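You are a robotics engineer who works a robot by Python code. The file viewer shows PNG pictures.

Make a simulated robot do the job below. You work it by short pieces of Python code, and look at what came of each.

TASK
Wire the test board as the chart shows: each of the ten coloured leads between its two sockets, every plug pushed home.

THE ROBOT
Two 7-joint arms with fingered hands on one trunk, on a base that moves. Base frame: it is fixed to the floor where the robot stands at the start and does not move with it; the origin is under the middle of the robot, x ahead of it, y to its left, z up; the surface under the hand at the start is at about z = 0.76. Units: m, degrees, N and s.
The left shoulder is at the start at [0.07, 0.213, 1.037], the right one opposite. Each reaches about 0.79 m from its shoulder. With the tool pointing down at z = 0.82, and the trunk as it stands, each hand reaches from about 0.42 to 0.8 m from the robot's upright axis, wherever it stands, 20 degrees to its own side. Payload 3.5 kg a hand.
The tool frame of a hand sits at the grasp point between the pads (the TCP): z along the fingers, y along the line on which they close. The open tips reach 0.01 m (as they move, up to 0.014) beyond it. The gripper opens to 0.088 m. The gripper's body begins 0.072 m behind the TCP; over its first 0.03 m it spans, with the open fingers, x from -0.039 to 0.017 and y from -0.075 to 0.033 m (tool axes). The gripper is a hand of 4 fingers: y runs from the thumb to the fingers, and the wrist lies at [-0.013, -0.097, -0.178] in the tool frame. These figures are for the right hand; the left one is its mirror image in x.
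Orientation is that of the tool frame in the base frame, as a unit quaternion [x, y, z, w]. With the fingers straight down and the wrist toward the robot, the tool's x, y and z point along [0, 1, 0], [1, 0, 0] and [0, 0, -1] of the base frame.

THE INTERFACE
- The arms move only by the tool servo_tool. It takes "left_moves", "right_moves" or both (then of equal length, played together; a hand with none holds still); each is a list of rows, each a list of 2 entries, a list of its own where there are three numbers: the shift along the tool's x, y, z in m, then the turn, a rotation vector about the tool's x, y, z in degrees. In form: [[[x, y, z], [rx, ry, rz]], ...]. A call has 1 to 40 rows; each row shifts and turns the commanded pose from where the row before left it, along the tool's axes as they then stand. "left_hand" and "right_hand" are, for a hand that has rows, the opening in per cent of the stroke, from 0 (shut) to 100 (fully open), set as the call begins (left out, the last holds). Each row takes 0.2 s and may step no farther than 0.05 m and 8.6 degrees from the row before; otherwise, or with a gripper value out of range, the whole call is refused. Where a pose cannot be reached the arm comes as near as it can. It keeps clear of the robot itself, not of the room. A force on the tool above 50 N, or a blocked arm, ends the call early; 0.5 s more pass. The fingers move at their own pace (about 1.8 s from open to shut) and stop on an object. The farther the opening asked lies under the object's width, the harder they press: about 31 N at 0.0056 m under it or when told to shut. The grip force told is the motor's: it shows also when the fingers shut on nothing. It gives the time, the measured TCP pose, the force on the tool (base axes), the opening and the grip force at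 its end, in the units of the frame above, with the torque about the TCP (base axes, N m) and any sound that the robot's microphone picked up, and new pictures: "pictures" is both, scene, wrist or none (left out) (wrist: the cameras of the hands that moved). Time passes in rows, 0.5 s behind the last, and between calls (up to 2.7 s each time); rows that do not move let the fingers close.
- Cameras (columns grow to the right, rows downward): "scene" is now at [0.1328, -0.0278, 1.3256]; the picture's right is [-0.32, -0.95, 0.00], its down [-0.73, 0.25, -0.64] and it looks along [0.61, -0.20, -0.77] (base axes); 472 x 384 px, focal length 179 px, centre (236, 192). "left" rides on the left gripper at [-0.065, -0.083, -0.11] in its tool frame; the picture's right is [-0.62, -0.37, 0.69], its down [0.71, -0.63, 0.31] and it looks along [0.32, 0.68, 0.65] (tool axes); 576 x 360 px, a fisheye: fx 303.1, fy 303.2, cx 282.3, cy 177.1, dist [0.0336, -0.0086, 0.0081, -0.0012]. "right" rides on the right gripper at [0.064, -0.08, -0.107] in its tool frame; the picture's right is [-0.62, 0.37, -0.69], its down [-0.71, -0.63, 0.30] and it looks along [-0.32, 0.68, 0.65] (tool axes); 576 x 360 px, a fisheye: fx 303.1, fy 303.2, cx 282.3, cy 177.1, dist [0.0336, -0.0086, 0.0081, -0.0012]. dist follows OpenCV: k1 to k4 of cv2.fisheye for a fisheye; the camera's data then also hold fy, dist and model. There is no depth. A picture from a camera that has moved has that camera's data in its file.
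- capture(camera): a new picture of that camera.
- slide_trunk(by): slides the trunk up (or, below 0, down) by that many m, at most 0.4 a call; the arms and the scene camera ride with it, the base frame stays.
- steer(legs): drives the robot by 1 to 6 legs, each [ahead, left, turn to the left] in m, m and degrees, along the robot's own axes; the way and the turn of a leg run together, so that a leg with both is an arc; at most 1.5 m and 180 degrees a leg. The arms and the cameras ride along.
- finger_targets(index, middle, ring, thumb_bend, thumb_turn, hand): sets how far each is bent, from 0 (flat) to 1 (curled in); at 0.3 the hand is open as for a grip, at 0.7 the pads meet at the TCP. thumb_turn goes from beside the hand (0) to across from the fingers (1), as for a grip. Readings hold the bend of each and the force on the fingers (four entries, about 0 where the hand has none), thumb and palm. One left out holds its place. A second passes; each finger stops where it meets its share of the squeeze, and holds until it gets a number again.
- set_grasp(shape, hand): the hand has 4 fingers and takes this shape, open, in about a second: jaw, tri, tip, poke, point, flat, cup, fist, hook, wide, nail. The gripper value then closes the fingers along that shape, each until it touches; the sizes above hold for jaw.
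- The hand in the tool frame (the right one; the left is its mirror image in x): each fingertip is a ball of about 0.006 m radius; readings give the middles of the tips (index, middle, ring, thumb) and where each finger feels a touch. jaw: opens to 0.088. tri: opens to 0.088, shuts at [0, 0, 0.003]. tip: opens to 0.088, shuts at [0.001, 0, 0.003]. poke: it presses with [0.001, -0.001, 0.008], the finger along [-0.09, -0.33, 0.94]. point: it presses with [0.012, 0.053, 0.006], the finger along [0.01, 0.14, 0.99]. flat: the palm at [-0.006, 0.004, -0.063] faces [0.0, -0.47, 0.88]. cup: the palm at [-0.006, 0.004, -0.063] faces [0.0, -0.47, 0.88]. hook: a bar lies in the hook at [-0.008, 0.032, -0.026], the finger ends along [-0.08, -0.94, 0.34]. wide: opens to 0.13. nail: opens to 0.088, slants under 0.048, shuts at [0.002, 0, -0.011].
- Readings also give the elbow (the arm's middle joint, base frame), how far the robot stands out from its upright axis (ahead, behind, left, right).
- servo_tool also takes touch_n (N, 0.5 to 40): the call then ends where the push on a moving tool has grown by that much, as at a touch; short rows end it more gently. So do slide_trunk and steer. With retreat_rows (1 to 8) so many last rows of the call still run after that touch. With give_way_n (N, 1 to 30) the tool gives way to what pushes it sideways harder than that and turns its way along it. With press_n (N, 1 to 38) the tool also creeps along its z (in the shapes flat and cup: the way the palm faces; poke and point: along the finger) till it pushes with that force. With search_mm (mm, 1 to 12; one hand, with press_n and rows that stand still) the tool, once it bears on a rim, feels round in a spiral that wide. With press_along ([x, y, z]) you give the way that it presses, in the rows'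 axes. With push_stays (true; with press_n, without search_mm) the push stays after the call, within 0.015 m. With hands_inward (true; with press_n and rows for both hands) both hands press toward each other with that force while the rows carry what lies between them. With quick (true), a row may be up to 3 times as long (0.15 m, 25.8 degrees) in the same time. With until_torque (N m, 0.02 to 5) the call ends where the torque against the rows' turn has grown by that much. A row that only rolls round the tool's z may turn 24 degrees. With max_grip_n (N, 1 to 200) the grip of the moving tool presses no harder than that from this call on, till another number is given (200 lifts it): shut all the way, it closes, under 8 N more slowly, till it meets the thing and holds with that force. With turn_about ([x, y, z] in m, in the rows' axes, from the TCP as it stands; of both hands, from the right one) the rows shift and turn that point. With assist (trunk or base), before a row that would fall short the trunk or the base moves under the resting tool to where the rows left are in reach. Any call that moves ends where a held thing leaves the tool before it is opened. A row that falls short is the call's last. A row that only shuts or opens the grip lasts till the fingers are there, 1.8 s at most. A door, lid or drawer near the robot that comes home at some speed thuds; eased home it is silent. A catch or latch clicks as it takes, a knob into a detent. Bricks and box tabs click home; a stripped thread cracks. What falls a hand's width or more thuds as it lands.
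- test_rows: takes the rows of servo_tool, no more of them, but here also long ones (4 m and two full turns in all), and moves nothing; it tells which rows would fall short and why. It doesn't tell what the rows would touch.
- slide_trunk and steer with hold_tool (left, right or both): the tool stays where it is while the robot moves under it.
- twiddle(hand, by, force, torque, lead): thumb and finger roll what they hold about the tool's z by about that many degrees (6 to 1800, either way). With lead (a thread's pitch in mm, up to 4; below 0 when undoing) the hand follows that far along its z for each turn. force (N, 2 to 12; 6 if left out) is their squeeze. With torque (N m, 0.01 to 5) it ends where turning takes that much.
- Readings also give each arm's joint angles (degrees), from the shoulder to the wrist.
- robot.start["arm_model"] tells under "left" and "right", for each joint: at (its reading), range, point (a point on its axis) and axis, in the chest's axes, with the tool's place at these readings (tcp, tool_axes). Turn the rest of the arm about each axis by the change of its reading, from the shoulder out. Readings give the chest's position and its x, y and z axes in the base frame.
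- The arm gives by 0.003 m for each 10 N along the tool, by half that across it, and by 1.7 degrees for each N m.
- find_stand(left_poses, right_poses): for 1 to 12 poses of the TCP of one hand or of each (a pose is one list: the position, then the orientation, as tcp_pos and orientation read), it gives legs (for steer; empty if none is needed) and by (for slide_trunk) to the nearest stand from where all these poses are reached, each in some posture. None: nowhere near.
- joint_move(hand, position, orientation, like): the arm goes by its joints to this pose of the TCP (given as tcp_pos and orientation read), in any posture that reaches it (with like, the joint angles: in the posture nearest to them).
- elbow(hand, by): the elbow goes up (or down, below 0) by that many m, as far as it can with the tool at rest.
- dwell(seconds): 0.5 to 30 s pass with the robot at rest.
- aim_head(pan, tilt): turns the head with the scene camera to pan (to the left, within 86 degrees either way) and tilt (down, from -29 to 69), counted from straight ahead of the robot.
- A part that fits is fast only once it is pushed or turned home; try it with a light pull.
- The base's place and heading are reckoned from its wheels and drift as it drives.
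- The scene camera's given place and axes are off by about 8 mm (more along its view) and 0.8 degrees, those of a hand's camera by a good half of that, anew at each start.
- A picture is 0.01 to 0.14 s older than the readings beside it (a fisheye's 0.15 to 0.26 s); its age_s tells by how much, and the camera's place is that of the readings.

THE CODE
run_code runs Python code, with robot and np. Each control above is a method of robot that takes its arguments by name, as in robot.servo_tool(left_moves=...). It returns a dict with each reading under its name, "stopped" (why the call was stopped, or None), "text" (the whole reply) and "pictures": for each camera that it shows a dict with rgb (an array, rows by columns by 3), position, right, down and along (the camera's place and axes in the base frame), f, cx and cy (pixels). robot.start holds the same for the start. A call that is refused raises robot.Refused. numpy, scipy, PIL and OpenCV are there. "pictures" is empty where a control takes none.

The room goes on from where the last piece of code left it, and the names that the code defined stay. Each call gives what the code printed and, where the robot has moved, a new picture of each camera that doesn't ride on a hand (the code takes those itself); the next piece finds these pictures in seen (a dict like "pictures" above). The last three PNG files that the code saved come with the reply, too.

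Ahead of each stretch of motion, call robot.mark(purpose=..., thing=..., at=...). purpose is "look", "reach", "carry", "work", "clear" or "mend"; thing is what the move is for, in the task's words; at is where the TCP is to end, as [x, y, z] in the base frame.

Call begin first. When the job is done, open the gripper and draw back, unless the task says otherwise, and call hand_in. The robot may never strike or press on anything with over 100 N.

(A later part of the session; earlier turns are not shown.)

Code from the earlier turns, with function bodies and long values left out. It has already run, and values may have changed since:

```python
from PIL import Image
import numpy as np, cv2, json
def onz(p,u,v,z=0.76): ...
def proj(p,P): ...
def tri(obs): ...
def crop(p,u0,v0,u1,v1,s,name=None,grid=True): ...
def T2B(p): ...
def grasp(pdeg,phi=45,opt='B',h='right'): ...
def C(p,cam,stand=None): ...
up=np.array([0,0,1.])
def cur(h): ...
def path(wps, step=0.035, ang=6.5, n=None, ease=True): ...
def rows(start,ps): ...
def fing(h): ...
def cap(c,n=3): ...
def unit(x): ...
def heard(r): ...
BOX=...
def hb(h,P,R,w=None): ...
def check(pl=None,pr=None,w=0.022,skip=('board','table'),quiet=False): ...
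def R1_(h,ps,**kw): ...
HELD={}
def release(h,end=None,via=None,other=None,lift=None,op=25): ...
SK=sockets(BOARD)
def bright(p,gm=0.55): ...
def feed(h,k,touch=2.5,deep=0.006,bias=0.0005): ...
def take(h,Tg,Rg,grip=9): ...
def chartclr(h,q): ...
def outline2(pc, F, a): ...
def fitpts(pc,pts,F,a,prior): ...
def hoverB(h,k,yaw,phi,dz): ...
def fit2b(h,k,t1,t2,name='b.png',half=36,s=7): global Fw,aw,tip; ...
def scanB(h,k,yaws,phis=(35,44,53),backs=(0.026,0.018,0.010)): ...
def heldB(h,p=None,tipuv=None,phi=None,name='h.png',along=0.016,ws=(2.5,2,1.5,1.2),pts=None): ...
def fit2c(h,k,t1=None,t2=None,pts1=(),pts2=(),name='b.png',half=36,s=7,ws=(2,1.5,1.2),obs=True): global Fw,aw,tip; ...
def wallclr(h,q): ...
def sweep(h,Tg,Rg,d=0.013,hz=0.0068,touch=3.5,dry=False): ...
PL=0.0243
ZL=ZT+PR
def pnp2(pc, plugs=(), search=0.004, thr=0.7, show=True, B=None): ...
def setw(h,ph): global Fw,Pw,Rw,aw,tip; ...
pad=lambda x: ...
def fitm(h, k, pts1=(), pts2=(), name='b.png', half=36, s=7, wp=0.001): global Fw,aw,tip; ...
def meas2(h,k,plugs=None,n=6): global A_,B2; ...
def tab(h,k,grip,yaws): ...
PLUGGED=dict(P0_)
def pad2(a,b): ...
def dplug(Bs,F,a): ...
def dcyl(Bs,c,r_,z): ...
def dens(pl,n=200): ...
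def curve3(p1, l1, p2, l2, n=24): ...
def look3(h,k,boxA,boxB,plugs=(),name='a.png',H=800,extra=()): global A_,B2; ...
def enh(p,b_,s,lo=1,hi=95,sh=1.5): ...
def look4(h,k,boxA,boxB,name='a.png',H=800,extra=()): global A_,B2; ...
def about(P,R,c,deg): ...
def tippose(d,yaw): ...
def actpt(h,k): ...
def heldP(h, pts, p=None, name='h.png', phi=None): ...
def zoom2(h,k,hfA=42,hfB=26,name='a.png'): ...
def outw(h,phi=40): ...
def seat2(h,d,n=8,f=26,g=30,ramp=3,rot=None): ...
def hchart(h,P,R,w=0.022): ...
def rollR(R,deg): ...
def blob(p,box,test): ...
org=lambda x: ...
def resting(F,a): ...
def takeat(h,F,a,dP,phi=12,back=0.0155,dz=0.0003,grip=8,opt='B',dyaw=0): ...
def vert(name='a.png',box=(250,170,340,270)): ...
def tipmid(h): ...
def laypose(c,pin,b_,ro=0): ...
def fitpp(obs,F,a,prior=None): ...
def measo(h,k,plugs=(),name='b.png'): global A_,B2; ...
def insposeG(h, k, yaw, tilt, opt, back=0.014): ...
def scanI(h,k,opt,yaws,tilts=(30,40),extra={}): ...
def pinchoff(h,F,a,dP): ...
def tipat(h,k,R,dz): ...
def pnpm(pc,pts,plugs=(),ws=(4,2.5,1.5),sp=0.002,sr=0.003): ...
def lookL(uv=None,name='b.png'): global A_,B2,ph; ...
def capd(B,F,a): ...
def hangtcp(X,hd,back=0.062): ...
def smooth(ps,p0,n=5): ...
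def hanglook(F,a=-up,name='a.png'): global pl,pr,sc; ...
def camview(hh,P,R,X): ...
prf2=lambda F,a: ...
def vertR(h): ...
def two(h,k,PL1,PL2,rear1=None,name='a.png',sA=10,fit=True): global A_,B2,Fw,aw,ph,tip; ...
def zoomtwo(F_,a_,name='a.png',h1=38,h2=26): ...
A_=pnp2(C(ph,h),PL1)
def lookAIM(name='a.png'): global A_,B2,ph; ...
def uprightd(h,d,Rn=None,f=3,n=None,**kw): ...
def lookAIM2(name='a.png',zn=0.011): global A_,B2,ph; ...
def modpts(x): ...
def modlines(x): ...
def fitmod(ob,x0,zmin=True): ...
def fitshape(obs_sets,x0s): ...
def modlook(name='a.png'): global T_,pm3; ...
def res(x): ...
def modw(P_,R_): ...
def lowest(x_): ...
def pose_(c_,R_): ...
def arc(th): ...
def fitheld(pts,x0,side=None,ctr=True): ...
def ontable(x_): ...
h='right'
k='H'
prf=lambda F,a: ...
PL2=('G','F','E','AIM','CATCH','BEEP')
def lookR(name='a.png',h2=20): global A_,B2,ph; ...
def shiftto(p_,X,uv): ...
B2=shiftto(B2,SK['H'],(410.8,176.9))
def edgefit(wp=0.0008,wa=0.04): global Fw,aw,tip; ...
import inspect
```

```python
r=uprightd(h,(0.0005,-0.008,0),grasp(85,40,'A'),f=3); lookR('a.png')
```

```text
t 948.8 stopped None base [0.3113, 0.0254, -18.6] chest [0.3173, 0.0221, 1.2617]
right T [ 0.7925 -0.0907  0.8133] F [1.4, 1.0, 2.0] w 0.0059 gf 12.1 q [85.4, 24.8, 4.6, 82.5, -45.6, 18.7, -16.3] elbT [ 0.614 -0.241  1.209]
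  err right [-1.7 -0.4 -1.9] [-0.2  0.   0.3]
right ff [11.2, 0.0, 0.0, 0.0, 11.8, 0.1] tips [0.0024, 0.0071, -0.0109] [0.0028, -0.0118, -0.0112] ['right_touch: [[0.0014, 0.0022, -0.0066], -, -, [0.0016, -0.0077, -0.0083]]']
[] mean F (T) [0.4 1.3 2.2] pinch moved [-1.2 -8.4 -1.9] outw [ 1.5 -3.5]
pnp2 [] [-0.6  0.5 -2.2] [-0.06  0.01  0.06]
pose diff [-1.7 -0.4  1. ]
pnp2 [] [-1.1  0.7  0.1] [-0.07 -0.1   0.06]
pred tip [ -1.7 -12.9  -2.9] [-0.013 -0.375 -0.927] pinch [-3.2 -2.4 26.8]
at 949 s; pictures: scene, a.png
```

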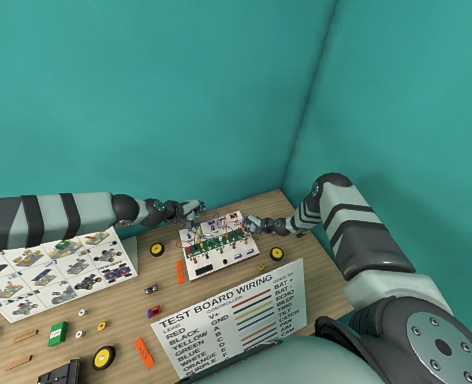

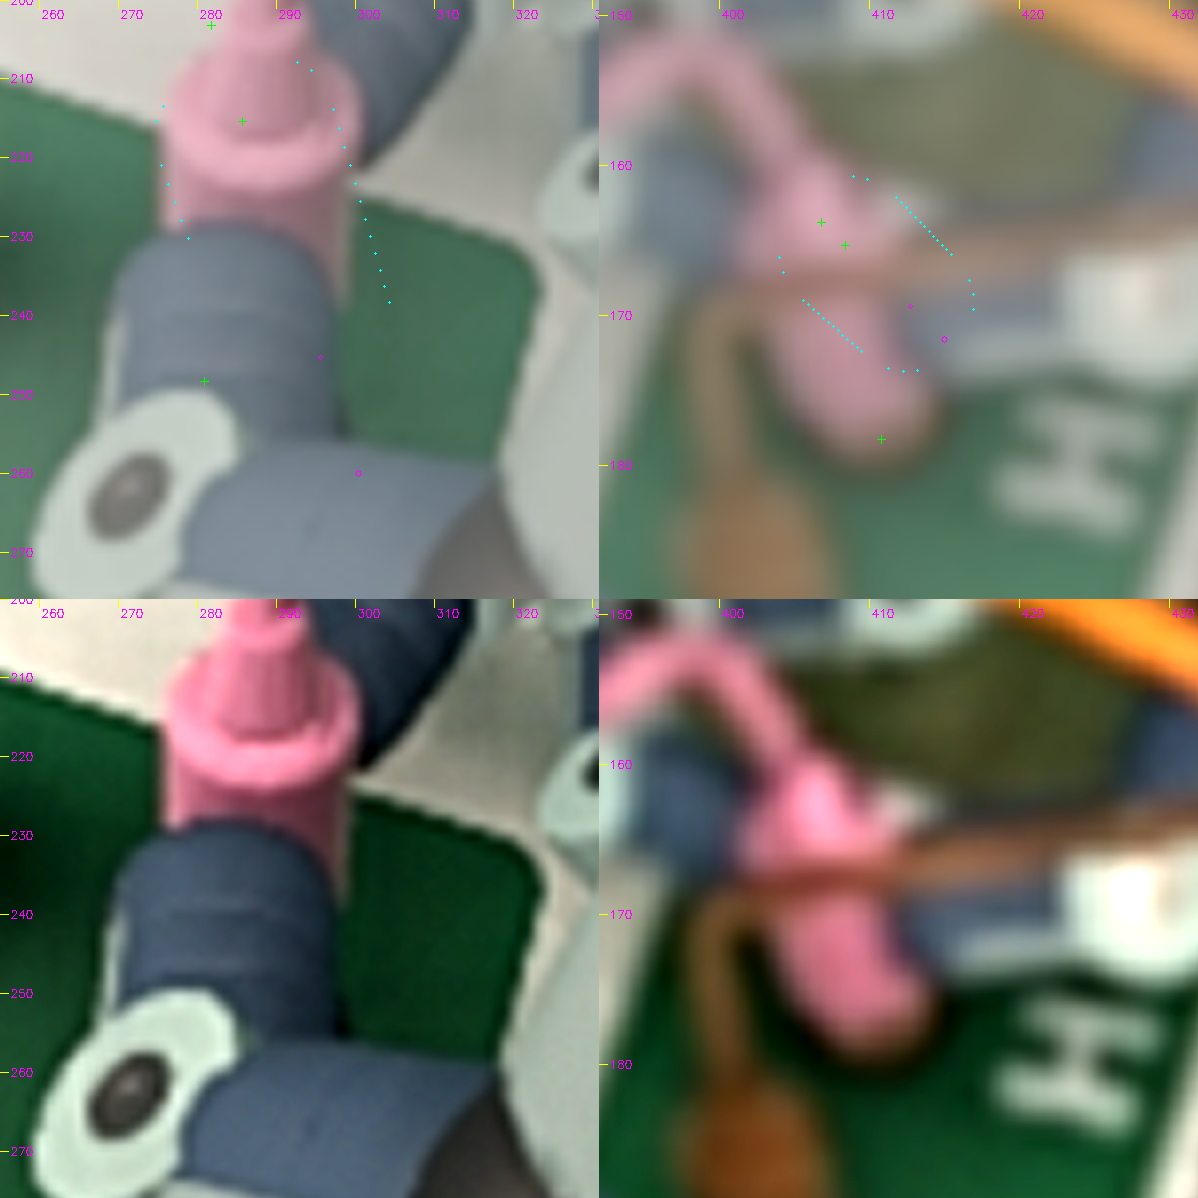

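```python
for p in (A_,B2):
    print([np.round(proj(p,SK['H']+z*up),1) for z in (0,0.008,0.008+PL,0.008+PL+0.0085)])
Fw=SK['H']+0.009*up; aw=-up
fitm(h,k,[(-PL,(287.5,214.3))],[(-PL,(407,164.5)),(0,(410,175.3))])
```

```text
[array([280.8, 248.2]), array([282.6, 241. ]), array([289.1, 215.2]), array([291.8, 204.6])]
[array([410.8, 178.2]), array([410.1, 175. ]), array([408. , 164.4]), array([407.1, 160.4])]
tip [-0.8  0.3 -5.4] axis [-0.01  -0.011 -1.   ] res [ 0.3  0.   1.  -0.   0.4 -0.3] phi 49.5 skew -0.4 along 17.8 pinch off [ 2.7  3.1 -0.1]
at 949 s; pictures: b.png
```

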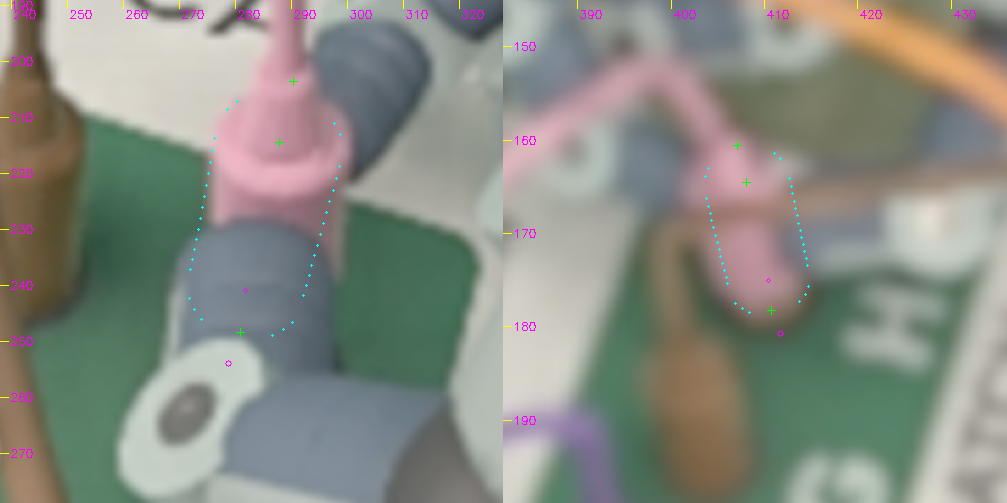

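```python
r=seat2(h,(-0.0015,-0.001,0),n=8,f=23,g=30); lookR('a.png')
```

```text
t 950.8 stopped None base [0.3113, 0.0254, -18.6] chest [0.3139, 0.022, 1.2617]
right T [ 0.7941 -0.0936  0.7986] F [-1.5, -2.0, 20.2] w 0.0059 gf 29.6 q [81.4, 24.6, 5.6, 77.6, -46.6, 18.0, -15.5] elbT [ 0.613 -0.239  1.192]
  err right [  3.2  -2.  -14.7] [ 0.3 -0.7 -0.2]
right ff [30.1, 0.0, 0.0, 0.0, 31.6, 0.0] tips [0.0042, 0.0073, -0.0119] [0.0064, -0.0113, -0.0114] ['right_touch: [[0.0011, 0.0025, -0.0074], -, -, [0.0048, -0.0078, -0.0086]]']
['heard: snap'] moved mm [  1.7  -3.  -14.7] F (T) [-0.9 -2.3 20.2] outw [ 0.6 -4.3]
pnp2 [] [-0.8  1.1 -1.4] [-0.05 -0.06 -0.01]
pose diff [-2.1  0.4  0.5]
pnp2 [] [-0.7  0.3  0.2] [-0.01 -0.05  0.07]
pred tip [  0.8  -1.6 -20.7] [ 0.003 -0.005 -1.   ] pinch [-1.6 -3.4 13.3]
at 951 s; pictures: scene, a.png
```

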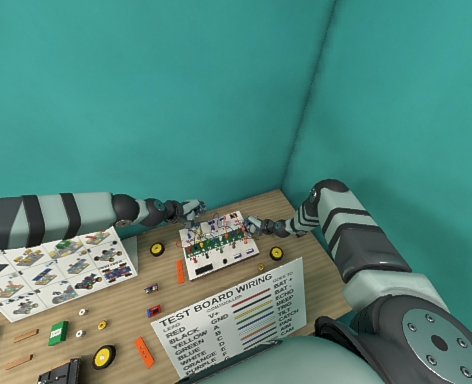

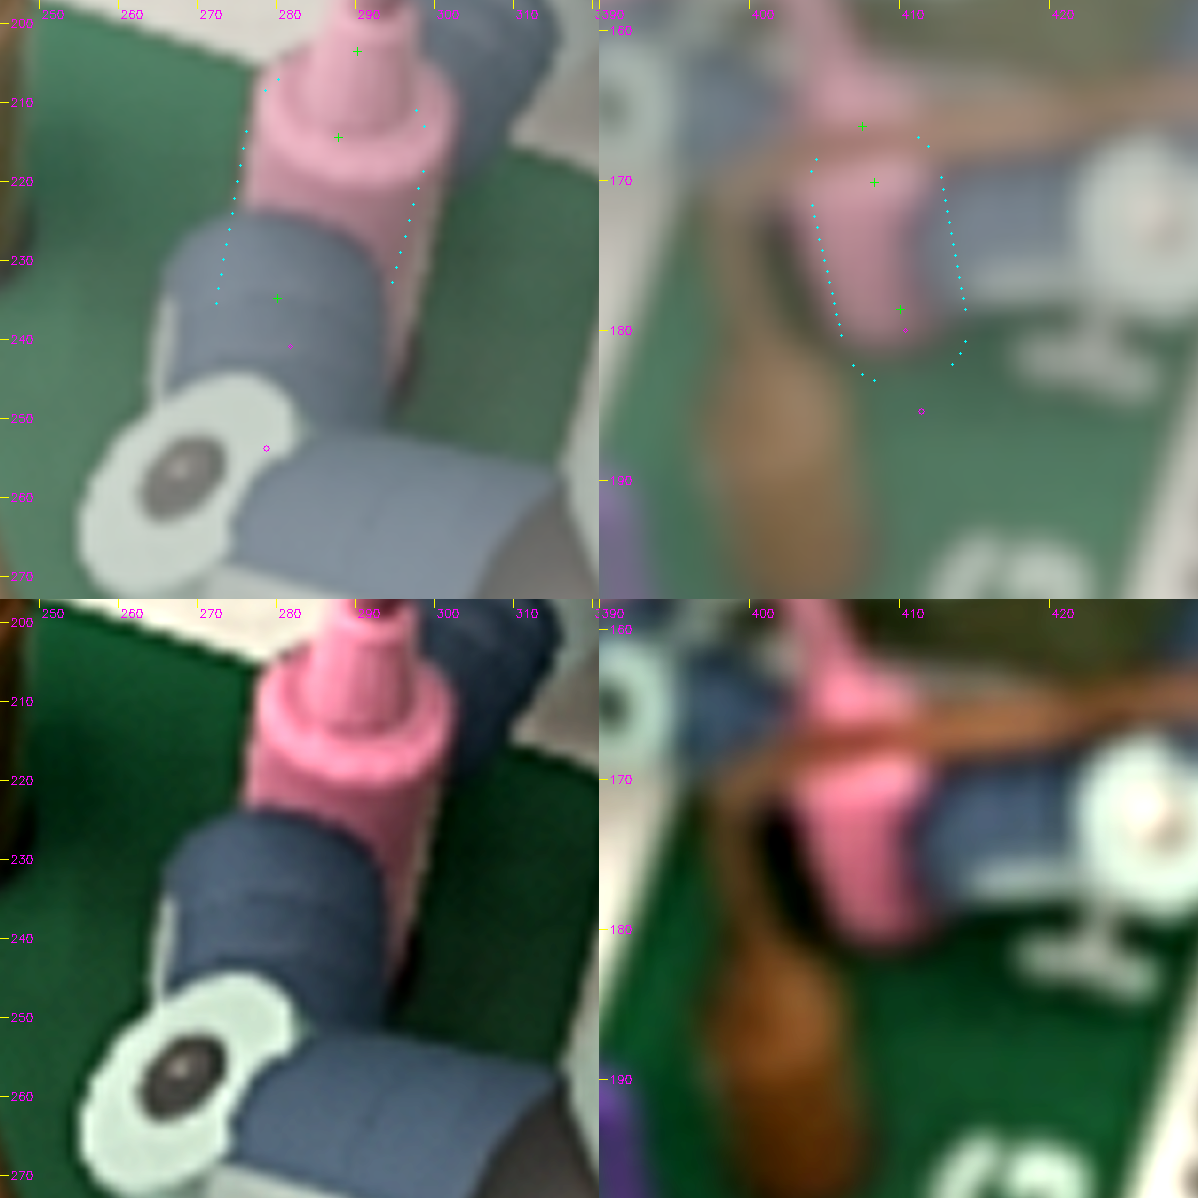

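```python
print(type(PLUGGED),PLUGGED)
try:
    PLUGGED.append('H')
except AttributeError:
    PLUGGED.add('H')
def sv(p,name,s=2):
    im=np.clip(bright(p)['rgb'],0,255).astype(np.uint8); Image.fromarray(im).resize((im.shape[1]*s,im.shape[0]*s),Image.LANCZOS).save(name)
sv(A_,'a.png'); sv(B2,'b.png')
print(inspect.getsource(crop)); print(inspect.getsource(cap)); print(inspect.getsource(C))
```

```text
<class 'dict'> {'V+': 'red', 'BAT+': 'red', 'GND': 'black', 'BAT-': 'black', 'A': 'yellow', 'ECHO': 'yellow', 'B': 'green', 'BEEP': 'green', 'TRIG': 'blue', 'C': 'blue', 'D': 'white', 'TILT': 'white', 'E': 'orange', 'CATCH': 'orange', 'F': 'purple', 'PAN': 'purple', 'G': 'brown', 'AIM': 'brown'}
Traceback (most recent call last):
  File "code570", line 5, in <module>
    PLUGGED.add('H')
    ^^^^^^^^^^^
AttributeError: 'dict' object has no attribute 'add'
at 951 s; pictures: none, as the robot has not moved
```

```python
PLUGGED['H']='pink'
def sv(p,name,s=2):
    im=np.clip(bright(p)['rgb'],0,255).astype(np.uint8); Image.fromarray(im).resize((im.shape[1]*s,im.shape[0]*s),Image.LANCZOS).save(name)
sv(A_,'a.png'); sv(B2,'b.png')
```

```text
at 951 s; pictures: a.png, b.png
```

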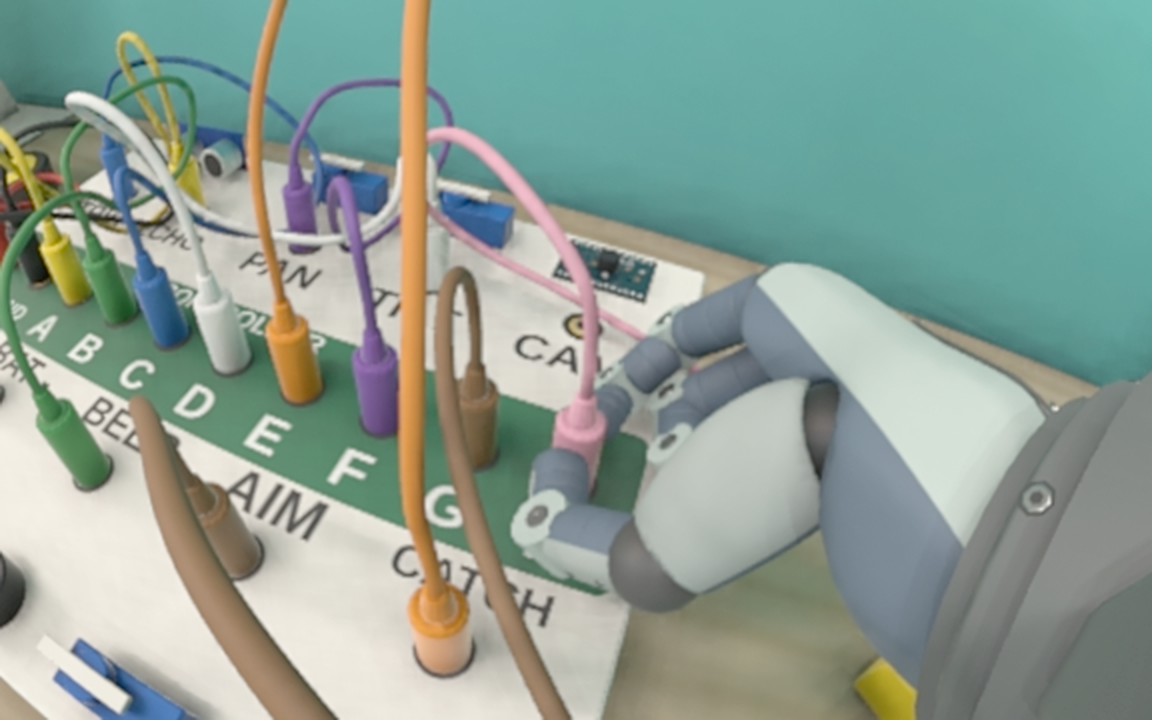

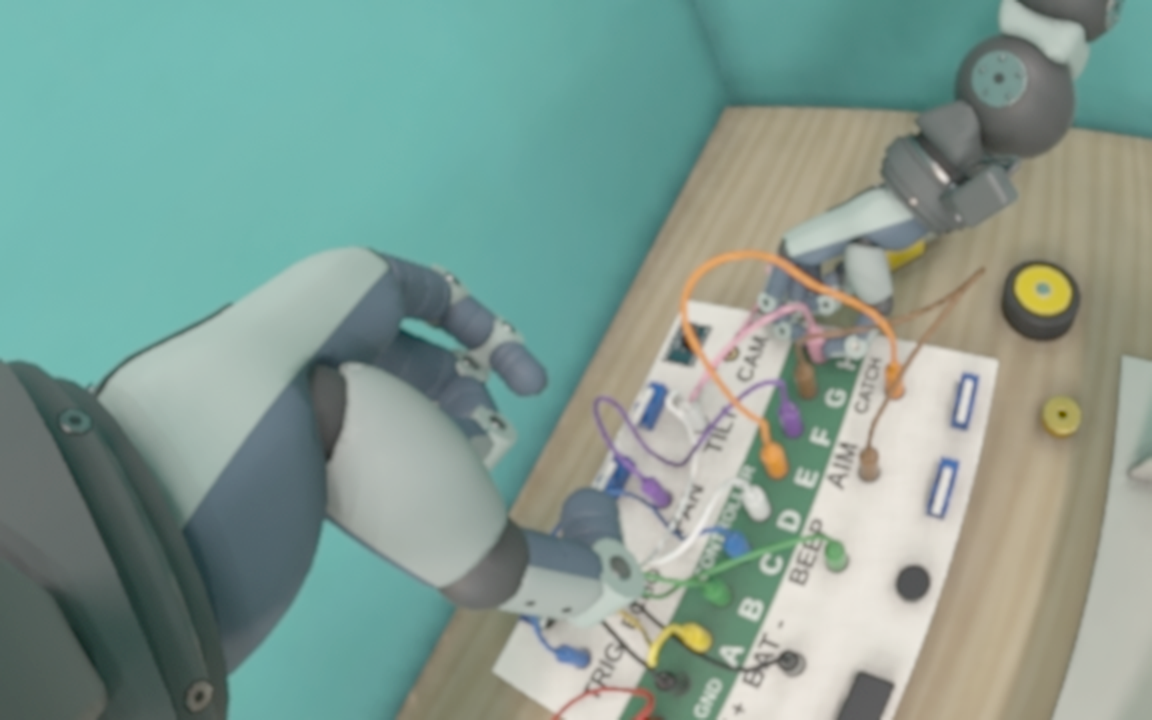

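```python
sc=C(cap('scene',10),'scene')
a=crop(bright(B2),335,95,475,205,7); b=crop(bright(A_),200,40,400,220,5); 
print(proj(sc,SK['CAM']),proj(sc,SK['H']))
c=crop(bright(sc),215,190,305,260,11)
Image.fromarray(a).save('a.png'); Image.fromarray(b).save('b.png'); Image.fromarray(c).save('c.png')
```

```text
[234.91404783 220.75327967] [242.71280395 230.65384565]
at 951 s; pictures: a.png, b.png, c.png
```

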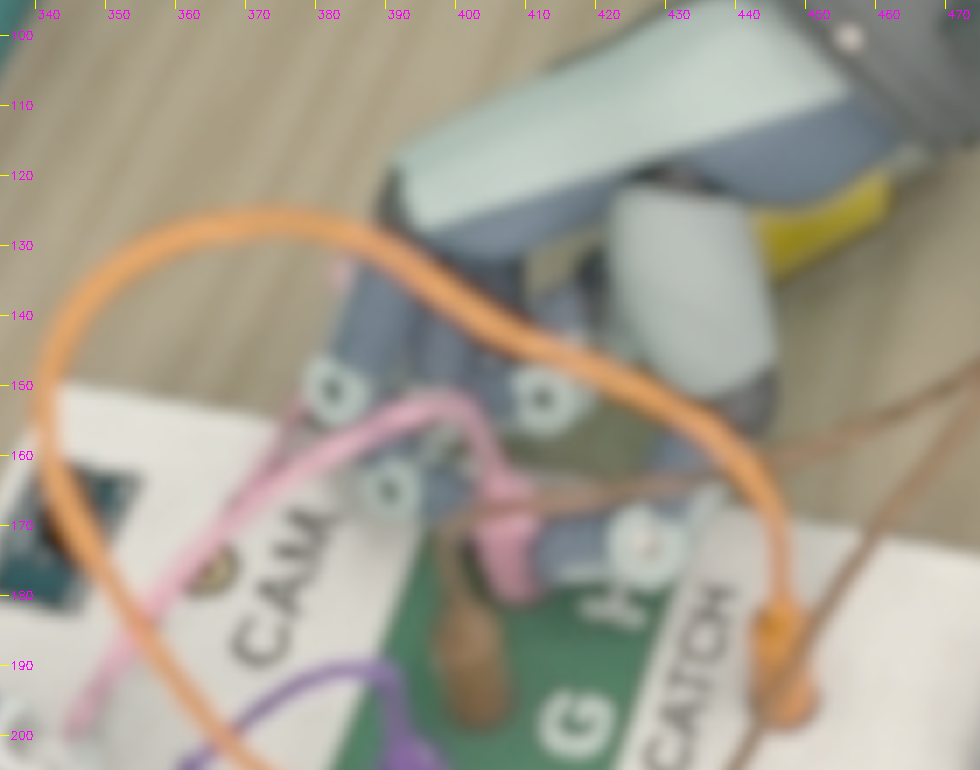

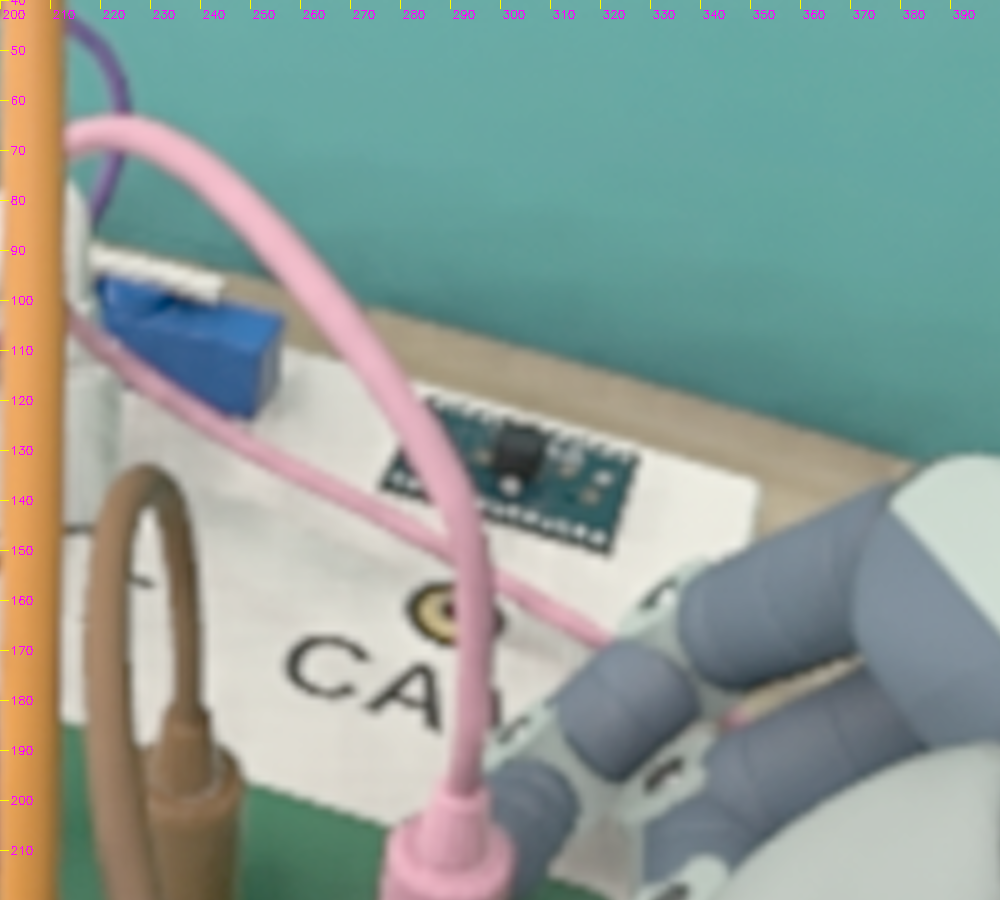

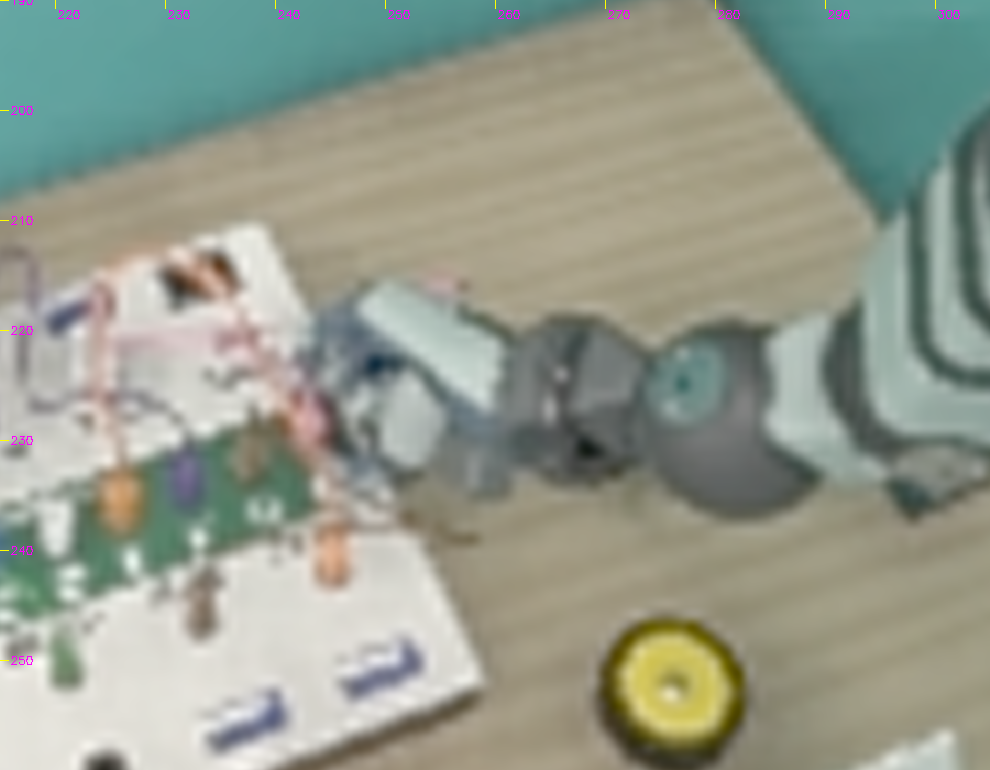

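```python
print(onz(sc,(255,215.5),ZL), onz(B2,(383.5,134),ZL))
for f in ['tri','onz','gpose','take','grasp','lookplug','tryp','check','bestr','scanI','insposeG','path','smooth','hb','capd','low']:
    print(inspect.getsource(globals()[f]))
print(BOX)
```

```text
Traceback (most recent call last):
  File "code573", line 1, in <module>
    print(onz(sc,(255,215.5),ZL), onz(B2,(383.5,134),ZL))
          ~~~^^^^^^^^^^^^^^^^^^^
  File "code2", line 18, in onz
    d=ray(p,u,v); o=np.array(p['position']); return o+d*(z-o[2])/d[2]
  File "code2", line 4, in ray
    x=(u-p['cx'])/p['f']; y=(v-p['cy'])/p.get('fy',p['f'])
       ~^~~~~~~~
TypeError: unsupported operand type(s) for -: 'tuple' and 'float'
at 951 s; pictures: none, as the robot has not moved
```

```python
print(onz(sc,255,215.5,ZL), onz(B2,383.5,134,ZL))
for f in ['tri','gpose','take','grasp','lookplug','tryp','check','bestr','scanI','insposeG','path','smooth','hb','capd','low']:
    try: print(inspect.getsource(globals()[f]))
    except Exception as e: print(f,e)
print(BOX)
```

```text
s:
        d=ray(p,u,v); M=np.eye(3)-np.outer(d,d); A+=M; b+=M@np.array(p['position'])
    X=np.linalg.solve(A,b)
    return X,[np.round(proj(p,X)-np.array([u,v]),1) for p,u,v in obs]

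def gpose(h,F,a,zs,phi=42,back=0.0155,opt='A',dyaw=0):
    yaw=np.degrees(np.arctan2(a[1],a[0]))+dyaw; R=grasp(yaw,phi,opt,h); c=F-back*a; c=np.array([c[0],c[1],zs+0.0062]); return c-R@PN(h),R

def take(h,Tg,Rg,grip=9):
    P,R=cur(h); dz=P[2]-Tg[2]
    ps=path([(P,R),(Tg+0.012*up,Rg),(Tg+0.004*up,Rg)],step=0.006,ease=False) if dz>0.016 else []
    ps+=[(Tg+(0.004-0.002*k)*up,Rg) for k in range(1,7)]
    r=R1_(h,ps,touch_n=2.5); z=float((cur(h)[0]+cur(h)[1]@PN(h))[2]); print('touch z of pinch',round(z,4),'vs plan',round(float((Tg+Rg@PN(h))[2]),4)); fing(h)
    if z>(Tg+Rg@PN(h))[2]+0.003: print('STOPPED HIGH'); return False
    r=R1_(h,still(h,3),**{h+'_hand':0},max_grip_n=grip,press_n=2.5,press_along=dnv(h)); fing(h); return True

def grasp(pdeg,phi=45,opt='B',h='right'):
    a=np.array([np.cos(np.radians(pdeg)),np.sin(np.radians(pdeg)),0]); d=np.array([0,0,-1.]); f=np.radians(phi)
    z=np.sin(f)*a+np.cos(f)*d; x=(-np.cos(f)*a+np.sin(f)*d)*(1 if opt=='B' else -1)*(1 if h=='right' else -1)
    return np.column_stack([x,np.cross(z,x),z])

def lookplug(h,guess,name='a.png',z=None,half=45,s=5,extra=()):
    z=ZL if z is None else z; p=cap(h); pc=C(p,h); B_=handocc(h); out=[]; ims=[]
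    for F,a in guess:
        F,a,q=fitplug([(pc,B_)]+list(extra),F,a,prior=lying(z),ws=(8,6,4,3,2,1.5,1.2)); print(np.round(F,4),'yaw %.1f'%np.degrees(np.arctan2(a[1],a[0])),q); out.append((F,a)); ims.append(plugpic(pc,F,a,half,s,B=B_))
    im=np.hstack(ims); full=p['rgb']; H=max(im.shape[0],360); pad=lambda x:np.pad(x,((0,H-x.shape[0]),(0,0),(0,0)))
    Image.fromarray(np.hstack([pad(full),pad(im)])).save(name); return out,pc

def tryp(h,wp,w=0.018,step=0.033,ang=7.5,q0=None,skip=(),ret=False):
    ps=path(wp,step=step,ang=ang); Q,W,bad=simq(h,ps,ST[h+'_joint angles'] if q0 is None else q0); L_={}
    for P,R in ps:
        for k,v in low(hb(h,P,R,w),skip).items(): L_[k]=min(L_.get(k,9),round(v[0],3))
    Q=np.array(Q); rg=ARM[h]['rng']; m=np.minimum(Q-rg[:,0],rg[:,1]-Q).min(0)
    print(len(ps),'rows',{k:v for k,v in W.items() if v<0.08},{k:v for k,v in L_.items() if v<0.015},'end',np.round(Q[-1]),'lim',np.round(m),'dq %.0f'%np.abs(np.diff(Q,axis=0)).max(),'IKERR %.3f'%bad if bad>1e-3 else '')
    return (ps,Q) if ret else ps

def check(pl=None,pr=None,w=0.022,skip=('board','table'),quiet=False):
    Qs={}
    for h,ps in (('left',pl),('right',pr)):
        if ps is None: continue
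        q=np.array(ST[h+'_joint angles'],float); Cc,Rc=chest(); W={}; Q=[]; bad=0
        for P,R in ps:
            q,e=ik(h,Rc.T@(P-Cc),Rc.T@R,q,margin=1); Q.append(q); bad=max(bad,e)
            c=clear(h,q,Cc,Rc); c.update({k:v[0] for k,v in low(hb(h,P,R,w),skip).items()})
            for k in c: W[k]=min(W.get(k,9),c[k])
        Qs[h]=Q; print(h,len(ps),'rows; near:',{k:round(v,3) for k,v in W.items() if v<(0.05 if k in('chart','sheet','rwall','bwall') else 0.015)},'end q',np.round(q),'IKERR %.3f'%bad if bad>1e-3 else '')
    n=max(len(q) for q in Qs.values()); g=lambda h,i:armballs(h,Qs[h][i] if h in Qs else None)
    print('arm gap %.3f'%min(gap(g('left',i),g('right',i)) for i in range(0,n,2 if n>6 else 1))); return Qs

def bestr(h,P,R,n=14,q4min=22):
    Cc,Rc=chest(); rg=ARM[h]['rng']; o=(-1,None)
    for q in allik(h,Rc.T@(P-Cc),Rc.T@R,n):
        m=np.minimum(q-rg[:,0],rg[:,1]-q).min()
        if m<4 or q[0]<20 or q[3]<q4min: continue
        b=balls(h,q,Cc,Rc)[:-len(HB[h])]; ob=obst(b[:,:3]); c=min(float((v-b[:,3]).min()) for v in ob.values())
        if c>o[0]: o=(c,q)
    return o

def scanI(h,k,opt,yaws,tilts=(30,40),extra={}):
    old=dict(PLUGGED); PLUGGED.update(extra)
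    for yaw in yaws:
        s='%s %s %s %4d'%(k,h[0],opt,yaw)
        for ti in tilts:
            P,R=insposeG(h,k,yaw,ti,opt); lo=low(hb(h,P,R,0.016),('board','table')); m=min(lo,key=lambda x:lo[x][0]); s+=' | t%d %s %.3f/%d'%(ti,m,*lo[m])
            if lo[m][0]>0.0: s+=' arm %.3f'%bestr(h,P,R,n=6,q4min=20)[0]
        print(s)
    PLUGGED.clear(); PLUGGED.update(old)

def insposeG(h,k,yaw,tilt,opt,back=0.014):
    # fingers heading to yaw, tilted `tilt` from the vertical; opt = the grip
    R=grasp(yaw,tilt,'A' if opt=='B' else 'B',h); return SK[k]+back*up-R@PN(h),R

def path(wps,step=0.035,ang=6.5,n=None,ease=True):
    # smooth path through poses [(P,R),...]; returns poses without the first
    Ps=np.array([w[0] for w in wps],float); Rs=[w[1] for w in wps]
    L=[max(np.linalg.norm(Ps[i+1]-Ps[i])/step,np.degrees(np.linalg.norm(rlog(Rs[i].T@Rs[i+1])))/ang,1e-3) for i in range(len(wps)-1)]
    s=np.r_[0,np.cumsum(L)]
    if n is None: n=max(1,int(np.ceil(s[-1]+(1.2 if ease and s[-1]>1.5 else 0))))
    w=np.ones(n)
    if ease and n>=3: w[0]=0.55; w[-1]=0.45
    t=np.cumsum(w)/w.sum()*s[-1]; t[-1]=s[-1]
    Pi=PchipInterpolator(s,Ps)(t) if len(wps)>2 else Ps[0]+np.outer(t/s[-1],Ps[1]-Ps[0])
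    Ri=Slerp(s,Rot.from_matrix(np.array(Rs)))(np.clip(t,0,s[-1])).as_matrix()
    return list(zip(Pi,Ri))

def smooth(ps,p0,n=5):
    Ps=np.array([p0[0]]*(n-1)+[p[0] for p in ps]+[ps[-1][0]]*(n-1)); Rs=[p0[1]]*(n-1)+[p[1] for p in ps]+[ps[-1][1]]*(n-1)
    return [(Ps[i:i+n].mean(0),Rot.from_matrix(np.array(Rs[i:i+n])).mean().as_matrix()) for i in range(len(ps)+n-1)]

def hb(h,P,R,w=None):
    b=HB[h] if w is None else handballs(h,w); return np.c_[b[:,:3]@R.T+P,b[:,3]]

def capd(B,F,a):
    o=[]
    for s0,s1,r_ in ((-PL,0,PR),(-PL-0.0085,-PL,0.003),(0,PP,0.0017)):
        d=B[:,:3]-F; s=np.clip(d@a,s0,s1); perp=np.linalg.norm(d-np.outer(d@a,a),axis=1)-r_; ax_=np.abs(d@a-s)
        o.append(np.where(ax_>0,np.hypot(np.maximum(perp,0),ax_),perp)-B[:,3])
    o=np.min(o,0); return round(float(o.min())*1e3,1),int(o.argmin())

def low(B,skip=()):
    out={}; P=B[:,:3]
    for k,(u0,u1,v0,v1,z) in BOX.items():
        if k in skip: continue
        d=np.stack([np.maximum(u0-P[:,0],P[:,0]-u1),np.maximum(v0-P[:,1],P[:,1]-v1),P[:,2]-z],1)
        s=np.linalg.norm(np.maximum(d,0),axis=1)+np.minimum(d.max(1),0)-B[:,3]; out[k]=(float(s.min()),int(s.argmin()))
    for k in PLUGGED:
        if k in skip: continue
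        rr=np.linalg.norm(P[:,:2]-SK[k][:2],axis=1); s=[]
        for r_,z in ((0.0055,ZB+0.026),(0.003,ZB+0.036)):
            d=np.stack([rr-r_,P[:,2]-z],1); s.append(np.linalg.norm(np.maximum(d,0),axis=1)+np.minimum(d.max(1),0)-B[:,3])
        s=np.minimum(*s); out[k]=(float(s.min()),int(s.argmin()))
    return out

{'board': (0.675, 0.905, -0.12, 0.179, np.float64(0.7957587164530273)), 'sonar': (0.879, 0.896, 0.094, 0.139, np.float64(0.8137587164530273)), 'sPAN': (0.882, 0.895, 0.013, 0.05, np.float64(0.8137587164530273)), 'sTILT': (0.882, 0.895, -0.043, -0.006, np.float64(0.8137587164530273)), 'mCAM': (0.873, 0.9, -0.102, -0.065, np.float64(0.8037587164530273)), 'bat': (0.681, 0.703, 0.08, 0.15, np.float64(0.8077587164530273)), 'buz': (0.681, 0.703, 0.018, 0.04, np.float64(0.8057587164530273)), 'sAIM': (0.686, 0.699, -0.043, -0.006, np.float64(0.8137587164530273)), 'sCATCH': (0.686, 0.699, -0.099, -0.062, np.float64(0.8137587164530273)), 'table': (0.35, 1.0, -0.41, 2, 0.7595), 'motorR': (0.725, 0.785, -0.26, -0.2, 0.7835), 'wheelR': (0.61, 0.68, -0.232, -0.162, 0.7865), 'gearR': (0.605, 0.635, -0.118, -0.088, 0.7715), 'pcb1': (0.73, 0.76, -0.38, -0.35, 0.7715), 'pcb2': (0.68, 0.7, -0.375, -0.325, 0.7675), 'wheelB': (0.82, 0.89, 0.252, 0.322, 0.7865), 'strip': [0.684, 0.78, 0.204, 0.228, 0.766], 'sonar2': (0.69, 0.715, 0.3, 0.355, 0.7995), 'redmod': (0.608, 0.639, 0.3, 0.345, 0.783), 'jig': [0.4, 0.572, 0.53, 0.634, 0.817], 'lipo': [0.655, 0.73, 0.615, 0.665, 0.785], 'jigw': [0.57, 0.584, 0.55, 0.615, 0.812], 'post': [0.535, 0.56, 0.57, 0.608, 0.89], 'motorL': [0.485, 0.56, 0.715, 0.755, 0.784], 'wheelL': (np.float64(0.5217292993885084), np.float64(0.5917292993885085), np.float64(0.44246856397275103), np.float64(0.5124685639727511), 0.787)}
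at 951 s; pictures: none, as the robot has not moved
```

```python
print(onz(sc,255,215.5,ZL), onz(B2,383.5,134,ZL))
print(tri([(sc,255,215.5),(B2,383.5,134)]))
# cord points: right view and left view
def epi(pa,uv,pb,zs):
    for z in zs:
        X=onz(pa,uv[0],uv[1],z); print(np.round(X,3),np.round(proj(pb,X),1))
print('cord near CAM'); epi(A_,(300,156),B2,(0.797,0.802,0.808,0.815))
print('cord near 322,168'); epi(A_,(322,168),B2,(0.797,0.802,0.808))
print('cord near TILT'); epi(A_,(215,106),B2,(0.80,0.81,0.82,0.83))
print('top'); epi(A_,(225,66),B2,(0.83,0.84,0.85,0.86,0.87))
print(SK['TILT'],SK['CAM'],SK['H'],SK['G'])
```

```text
[ 0.86147248 -0.1909853   0.7652    ] [ 0.86707931 -0.18122015  0.7652    ]
(array([ 0.87832895, -0.20108084,  0.73759872]), [array([-0.1, -0.3]), array([0.8, 0.5])])
cord near CAM
[ 0.857 -0.087  0.797] [363.8 172.3]
[ 0.851 -0.087  0.802] [366.9 170.8]
[ 0.844 -0.088  0.808] [370.9 168.9]
[ 0.836 -0.089  0.815] [375.6 166.6]
cord near 322,168
[ 0.852 -0.103  0.797] [371.4 163.3]
[ 0.846 -0.103  0.802] [374.4 162. ]
[ 0.839 -0.103  0.808] [378.  160.3]
cord near TILT
[ 0.883 -0.009  0.8  ] [324.  214.8]
[ 0.869 -0.016  0.81 ] [332.9 209.5]
[ 0.855 -0.023  0.82 ] [342.3 203.9]
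[ 0.841 -0.031  0.83 ] [352.4 197.8]
top
[ 0.896 -0.011  0.83 ] [308.3 200.8]
[ 0.876 -0.02   0.84 ] [321.4 194.5]
[ 0.857 -0.029  0.85 ] [335.6 187.7]
[ 0.837 -0.038  0.86 ] [350.9 180.3]
[ 0.818 -0.048  0.87 ] [367.3 172.2]
[ 0.85219559 -0.02215879  0.7959192 ] [ 0.85285372 -0.07816523  0.7959192 ] [ 0.79100422 -0.09277415  0.7959192 ] [ 0.79067567 -0.06481574  0.7959192 ]
at 951 s; pictures: none, as the robot has not moved
```

```python
P,R=cur(h)
end=(np.array([0.815,-0.155,0.878]),grasp(-82,-18,'B'))
ps=path([(P+0.008*up,R),(P+0.008*up-0.012*R[:,2]+0.018*up,R),end],step=0.02)
check(pr=ps,w=0.022)
# is the plug hidden from the cameras at the end pose?
B=hb(h,*end,0.022)
for nm,p in (('left',B2),('scene',sc)):
    o=np.array(p['position']); out=[]
    for X in ([0.865,-0.19,ZL],[0.85,-0.17,ZL],[0.84,-0.18,ZL]):
        d=unit(np.array(X)-o); t=(B[:,:3]-o)@d; out.append(round(float((np.linalg.norm(B[:,:3]-o-np.outer(t,d),axis=1)-B[:,3]).min()),3))
    print(nm,np.round(o,3),out)
```

```text
right 7 rows; near: {'H': 0.008} end q [105.  19.  -8.  89. -35.  10. -23.] 
arm gap 0.182
left [0.689 0.103 1.143] [0.042, 0.056, 0.052]
scene [0.437 0.078 1.543] [0.006, 0.022, 0.014]
at 951 s; pictures: none, as the robot has not moved
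```

```python
ps=release(h,end,lift=0.008)
t=robot.test_rows(right_moves=rows(cur(h),ps))['text']; print(t[:200])
if t.startswith('every'):
    r=R1_(h,ps,right_hand=24); fing(h); print(heard(r))
ph=cap(h,6); A_=C(ph,h); B2=pnp2(C(cap('left',8),'left'),PL2); sc=C(cap('scene',10),'scene')
sv(A_,'a.png'); Image.fromarray(crop(bright(B2),335,95,475,205,7)).save('b.png'); Image.fromarray(crop(bright(sc),215,190,305,260,11)).save('c.png')
```

```text
t 951.3 stopped None base [0.3114, 0.0254, -18.6] chest [0.3164, 0.0207, 1.2611]
right T [ 0.795  -0.0945  0.8005] F [2.5, -3.7, 7.0] w 0.0044 gf 30.1 q [82.4, 24.6, 5.3, 79.1, -46.3, 18.5, -15.9] elbT [ 0.611 -0.241  1.195]
  err right [ 0.9 -0.9 -6.1] [-0.2  0.4 -0.1]
right ff [29.4, 0.0, 0.0, 0.1, 28.0, 0.1] tips [0.0024, 0.0078, -0.011] [0.0064, -0.0113, -0.0114] ['right_touch: [[0.001, 0.0037, -0.007], -, -, [0.0039, -0.0088, -0.0074]]']
every row is in reach
right fingertips at the last pose, as now bent (base frame): [[0.746, -0.37, 0.887], [0.734, -0.39, 0.922], [0.731, -0.404, 0.922], [0.727, -0.364, 0.888]]
t 955.5 stopped None base [0.3113, 0.0254, -18.6] chest [0.3169, 0.0209, 1.2612]
right T [ 0.8117 -0.152   0.8769] F [-0.5, -0.8, 1.0] w 0.022 gf 0.2 q [106.3, 18.9, -8.5, 91.8, -35.0, 11.6, -23.7] elbT [ 0.625 -0.219  1.313]
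  err right [-3.3  3.  -1.1] [ 0.3  0.4 -0. ]
right ff [0.1, 0.0, 0.0, 0.1, 0.1, 0.0] tips [0.002, 0.0171, -0.0099] [0.0017, -0.0178, -0.0106] []
[]
pnp2 [] [-1.1  0.2  0.4] [-0.02 -0.15  0.03]
at 955 s; pictures: scene, a.png, b.png, c.png
```

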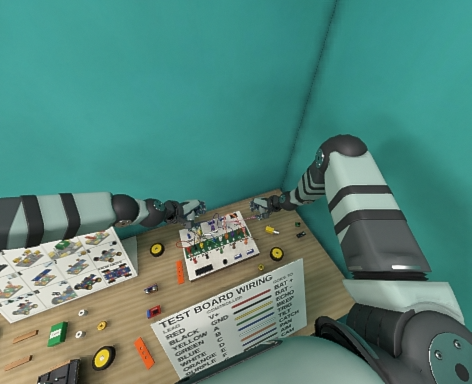

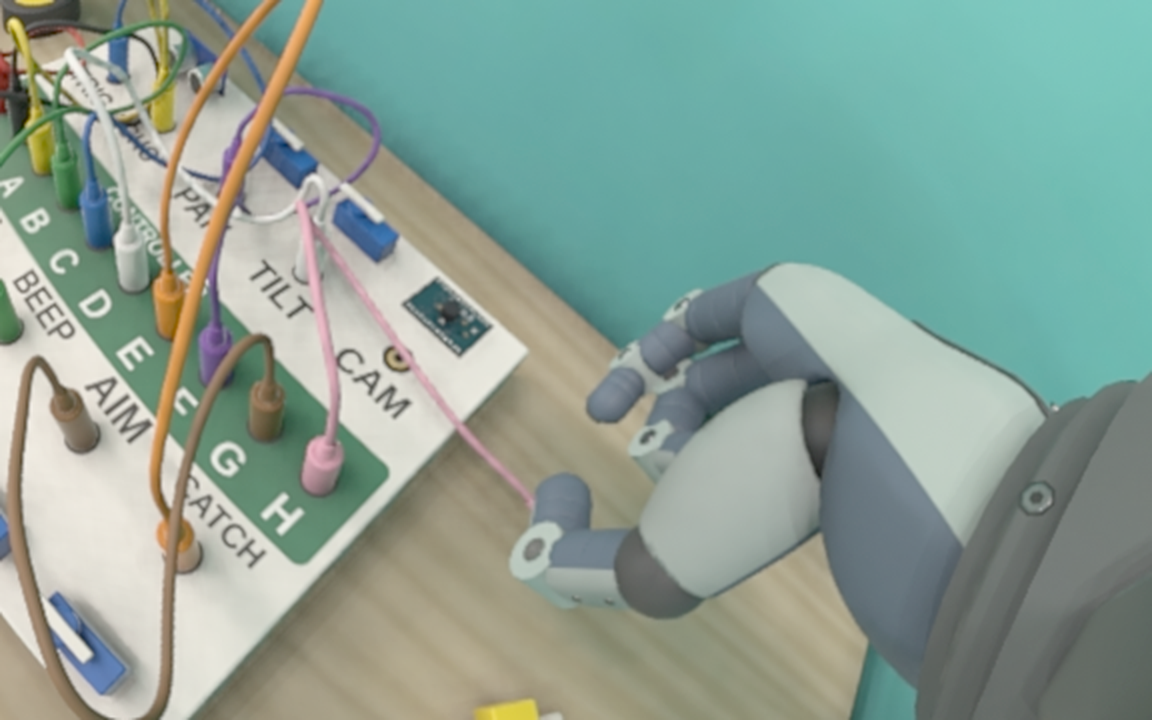

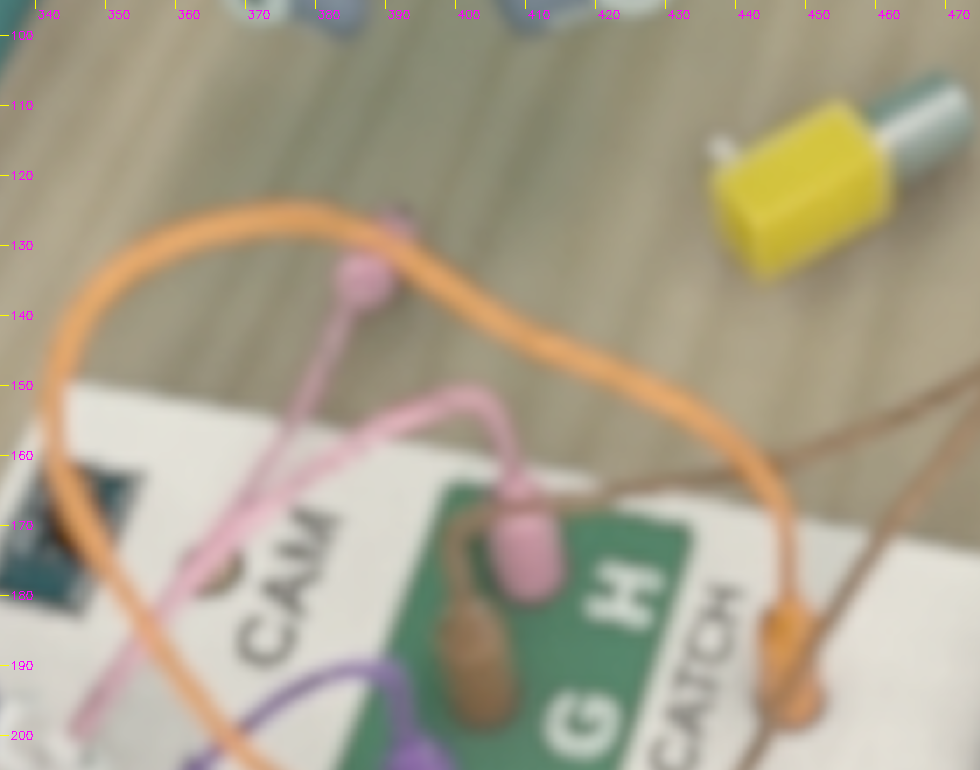

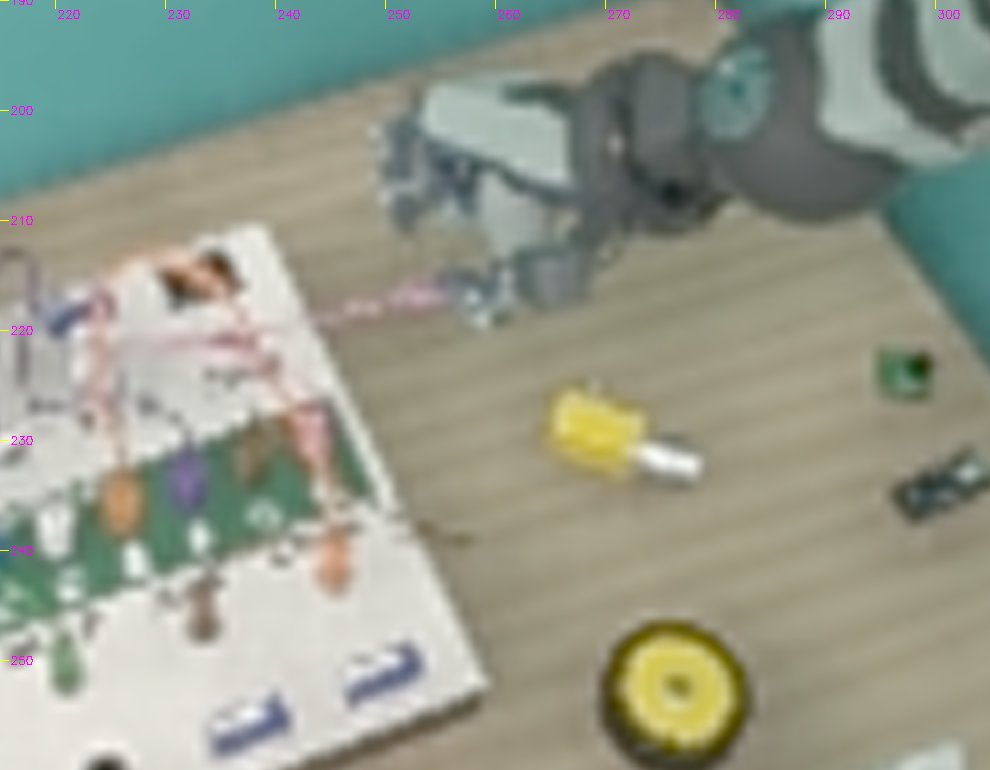

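```python
A_=pnp2(C(ph,h),('G','F','E','AIM','CATCH','H'))
a=np.vstack([crop(bright(B2),370,112,410,152,15),crop(enh(B2) if 'enh' in globals() else B2,370,112,410,152,15)]) if False else crop(bright(B2),370,112,410,152,15)
b=crop(bright(sc),238,205,268,235,20); c=crop(bright(A_),220,205,280,265,10)
Image.fromarray(np.hstack([a,b,c])).save('a.png')
for uv in [(230,212),(250,235),(264,250)]:
    print(uv); 
    for z in (0.775,0.785,0.795,0.80):
        X=onz(A_,*uv,z); print('  ',np.round(X,4),np.round(proj(B2,X),1),np.round(proj(sc,X),1))
```

```text
pnp2 [] [-0.5 -1.5  0.2] [ 0.06 -0.04  0.05]
(230, 212)
   [ 0.862  -0.1169  0.775 ] [372.1 163. ] [241.7 219.1]
   [ 0.8558 -0.1175  0.785 ] [374.6 159.6] [242.3 219.1]
   [ 0.8496 -0.118   0.795 ] [377.2 156. ] [243. 219.]
   [ 0.8465 -0.1183  0.8   ] [378.6 154.1] [243.3 218.9]
(250, 235)
   [ 0.8579 -0.1439  0.775 ] [380.6 149.2] [247.  218.1]
   [ 0.8519 -0.1433  0.785 ] [382.8 146.1] [247.5 218. ]
   [ 0.8459 -0.1427  0.795 ] [385.2 142.9] [248. 218.]
   [ 0.8429 -0.1425  0.8   ] [386.4 141.3] [248.2 218. ]
(264, 250)
   [ 0.8557 -0.162   0.775 ] [385.7 140.3] [250.5 217.3]
   [ 0.8498 -0.1607  0.785 ] [387.8 137.4] [250.9 217.3]
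   [ 0.8439 -0.1593  0.795 ] [389.9 134.5] [251.3 217.3]
   [ 0.8409 -0.1587  0.8   ] [391. 133.] [251.5 217.2]
at 955 s; pictures: a.png
```

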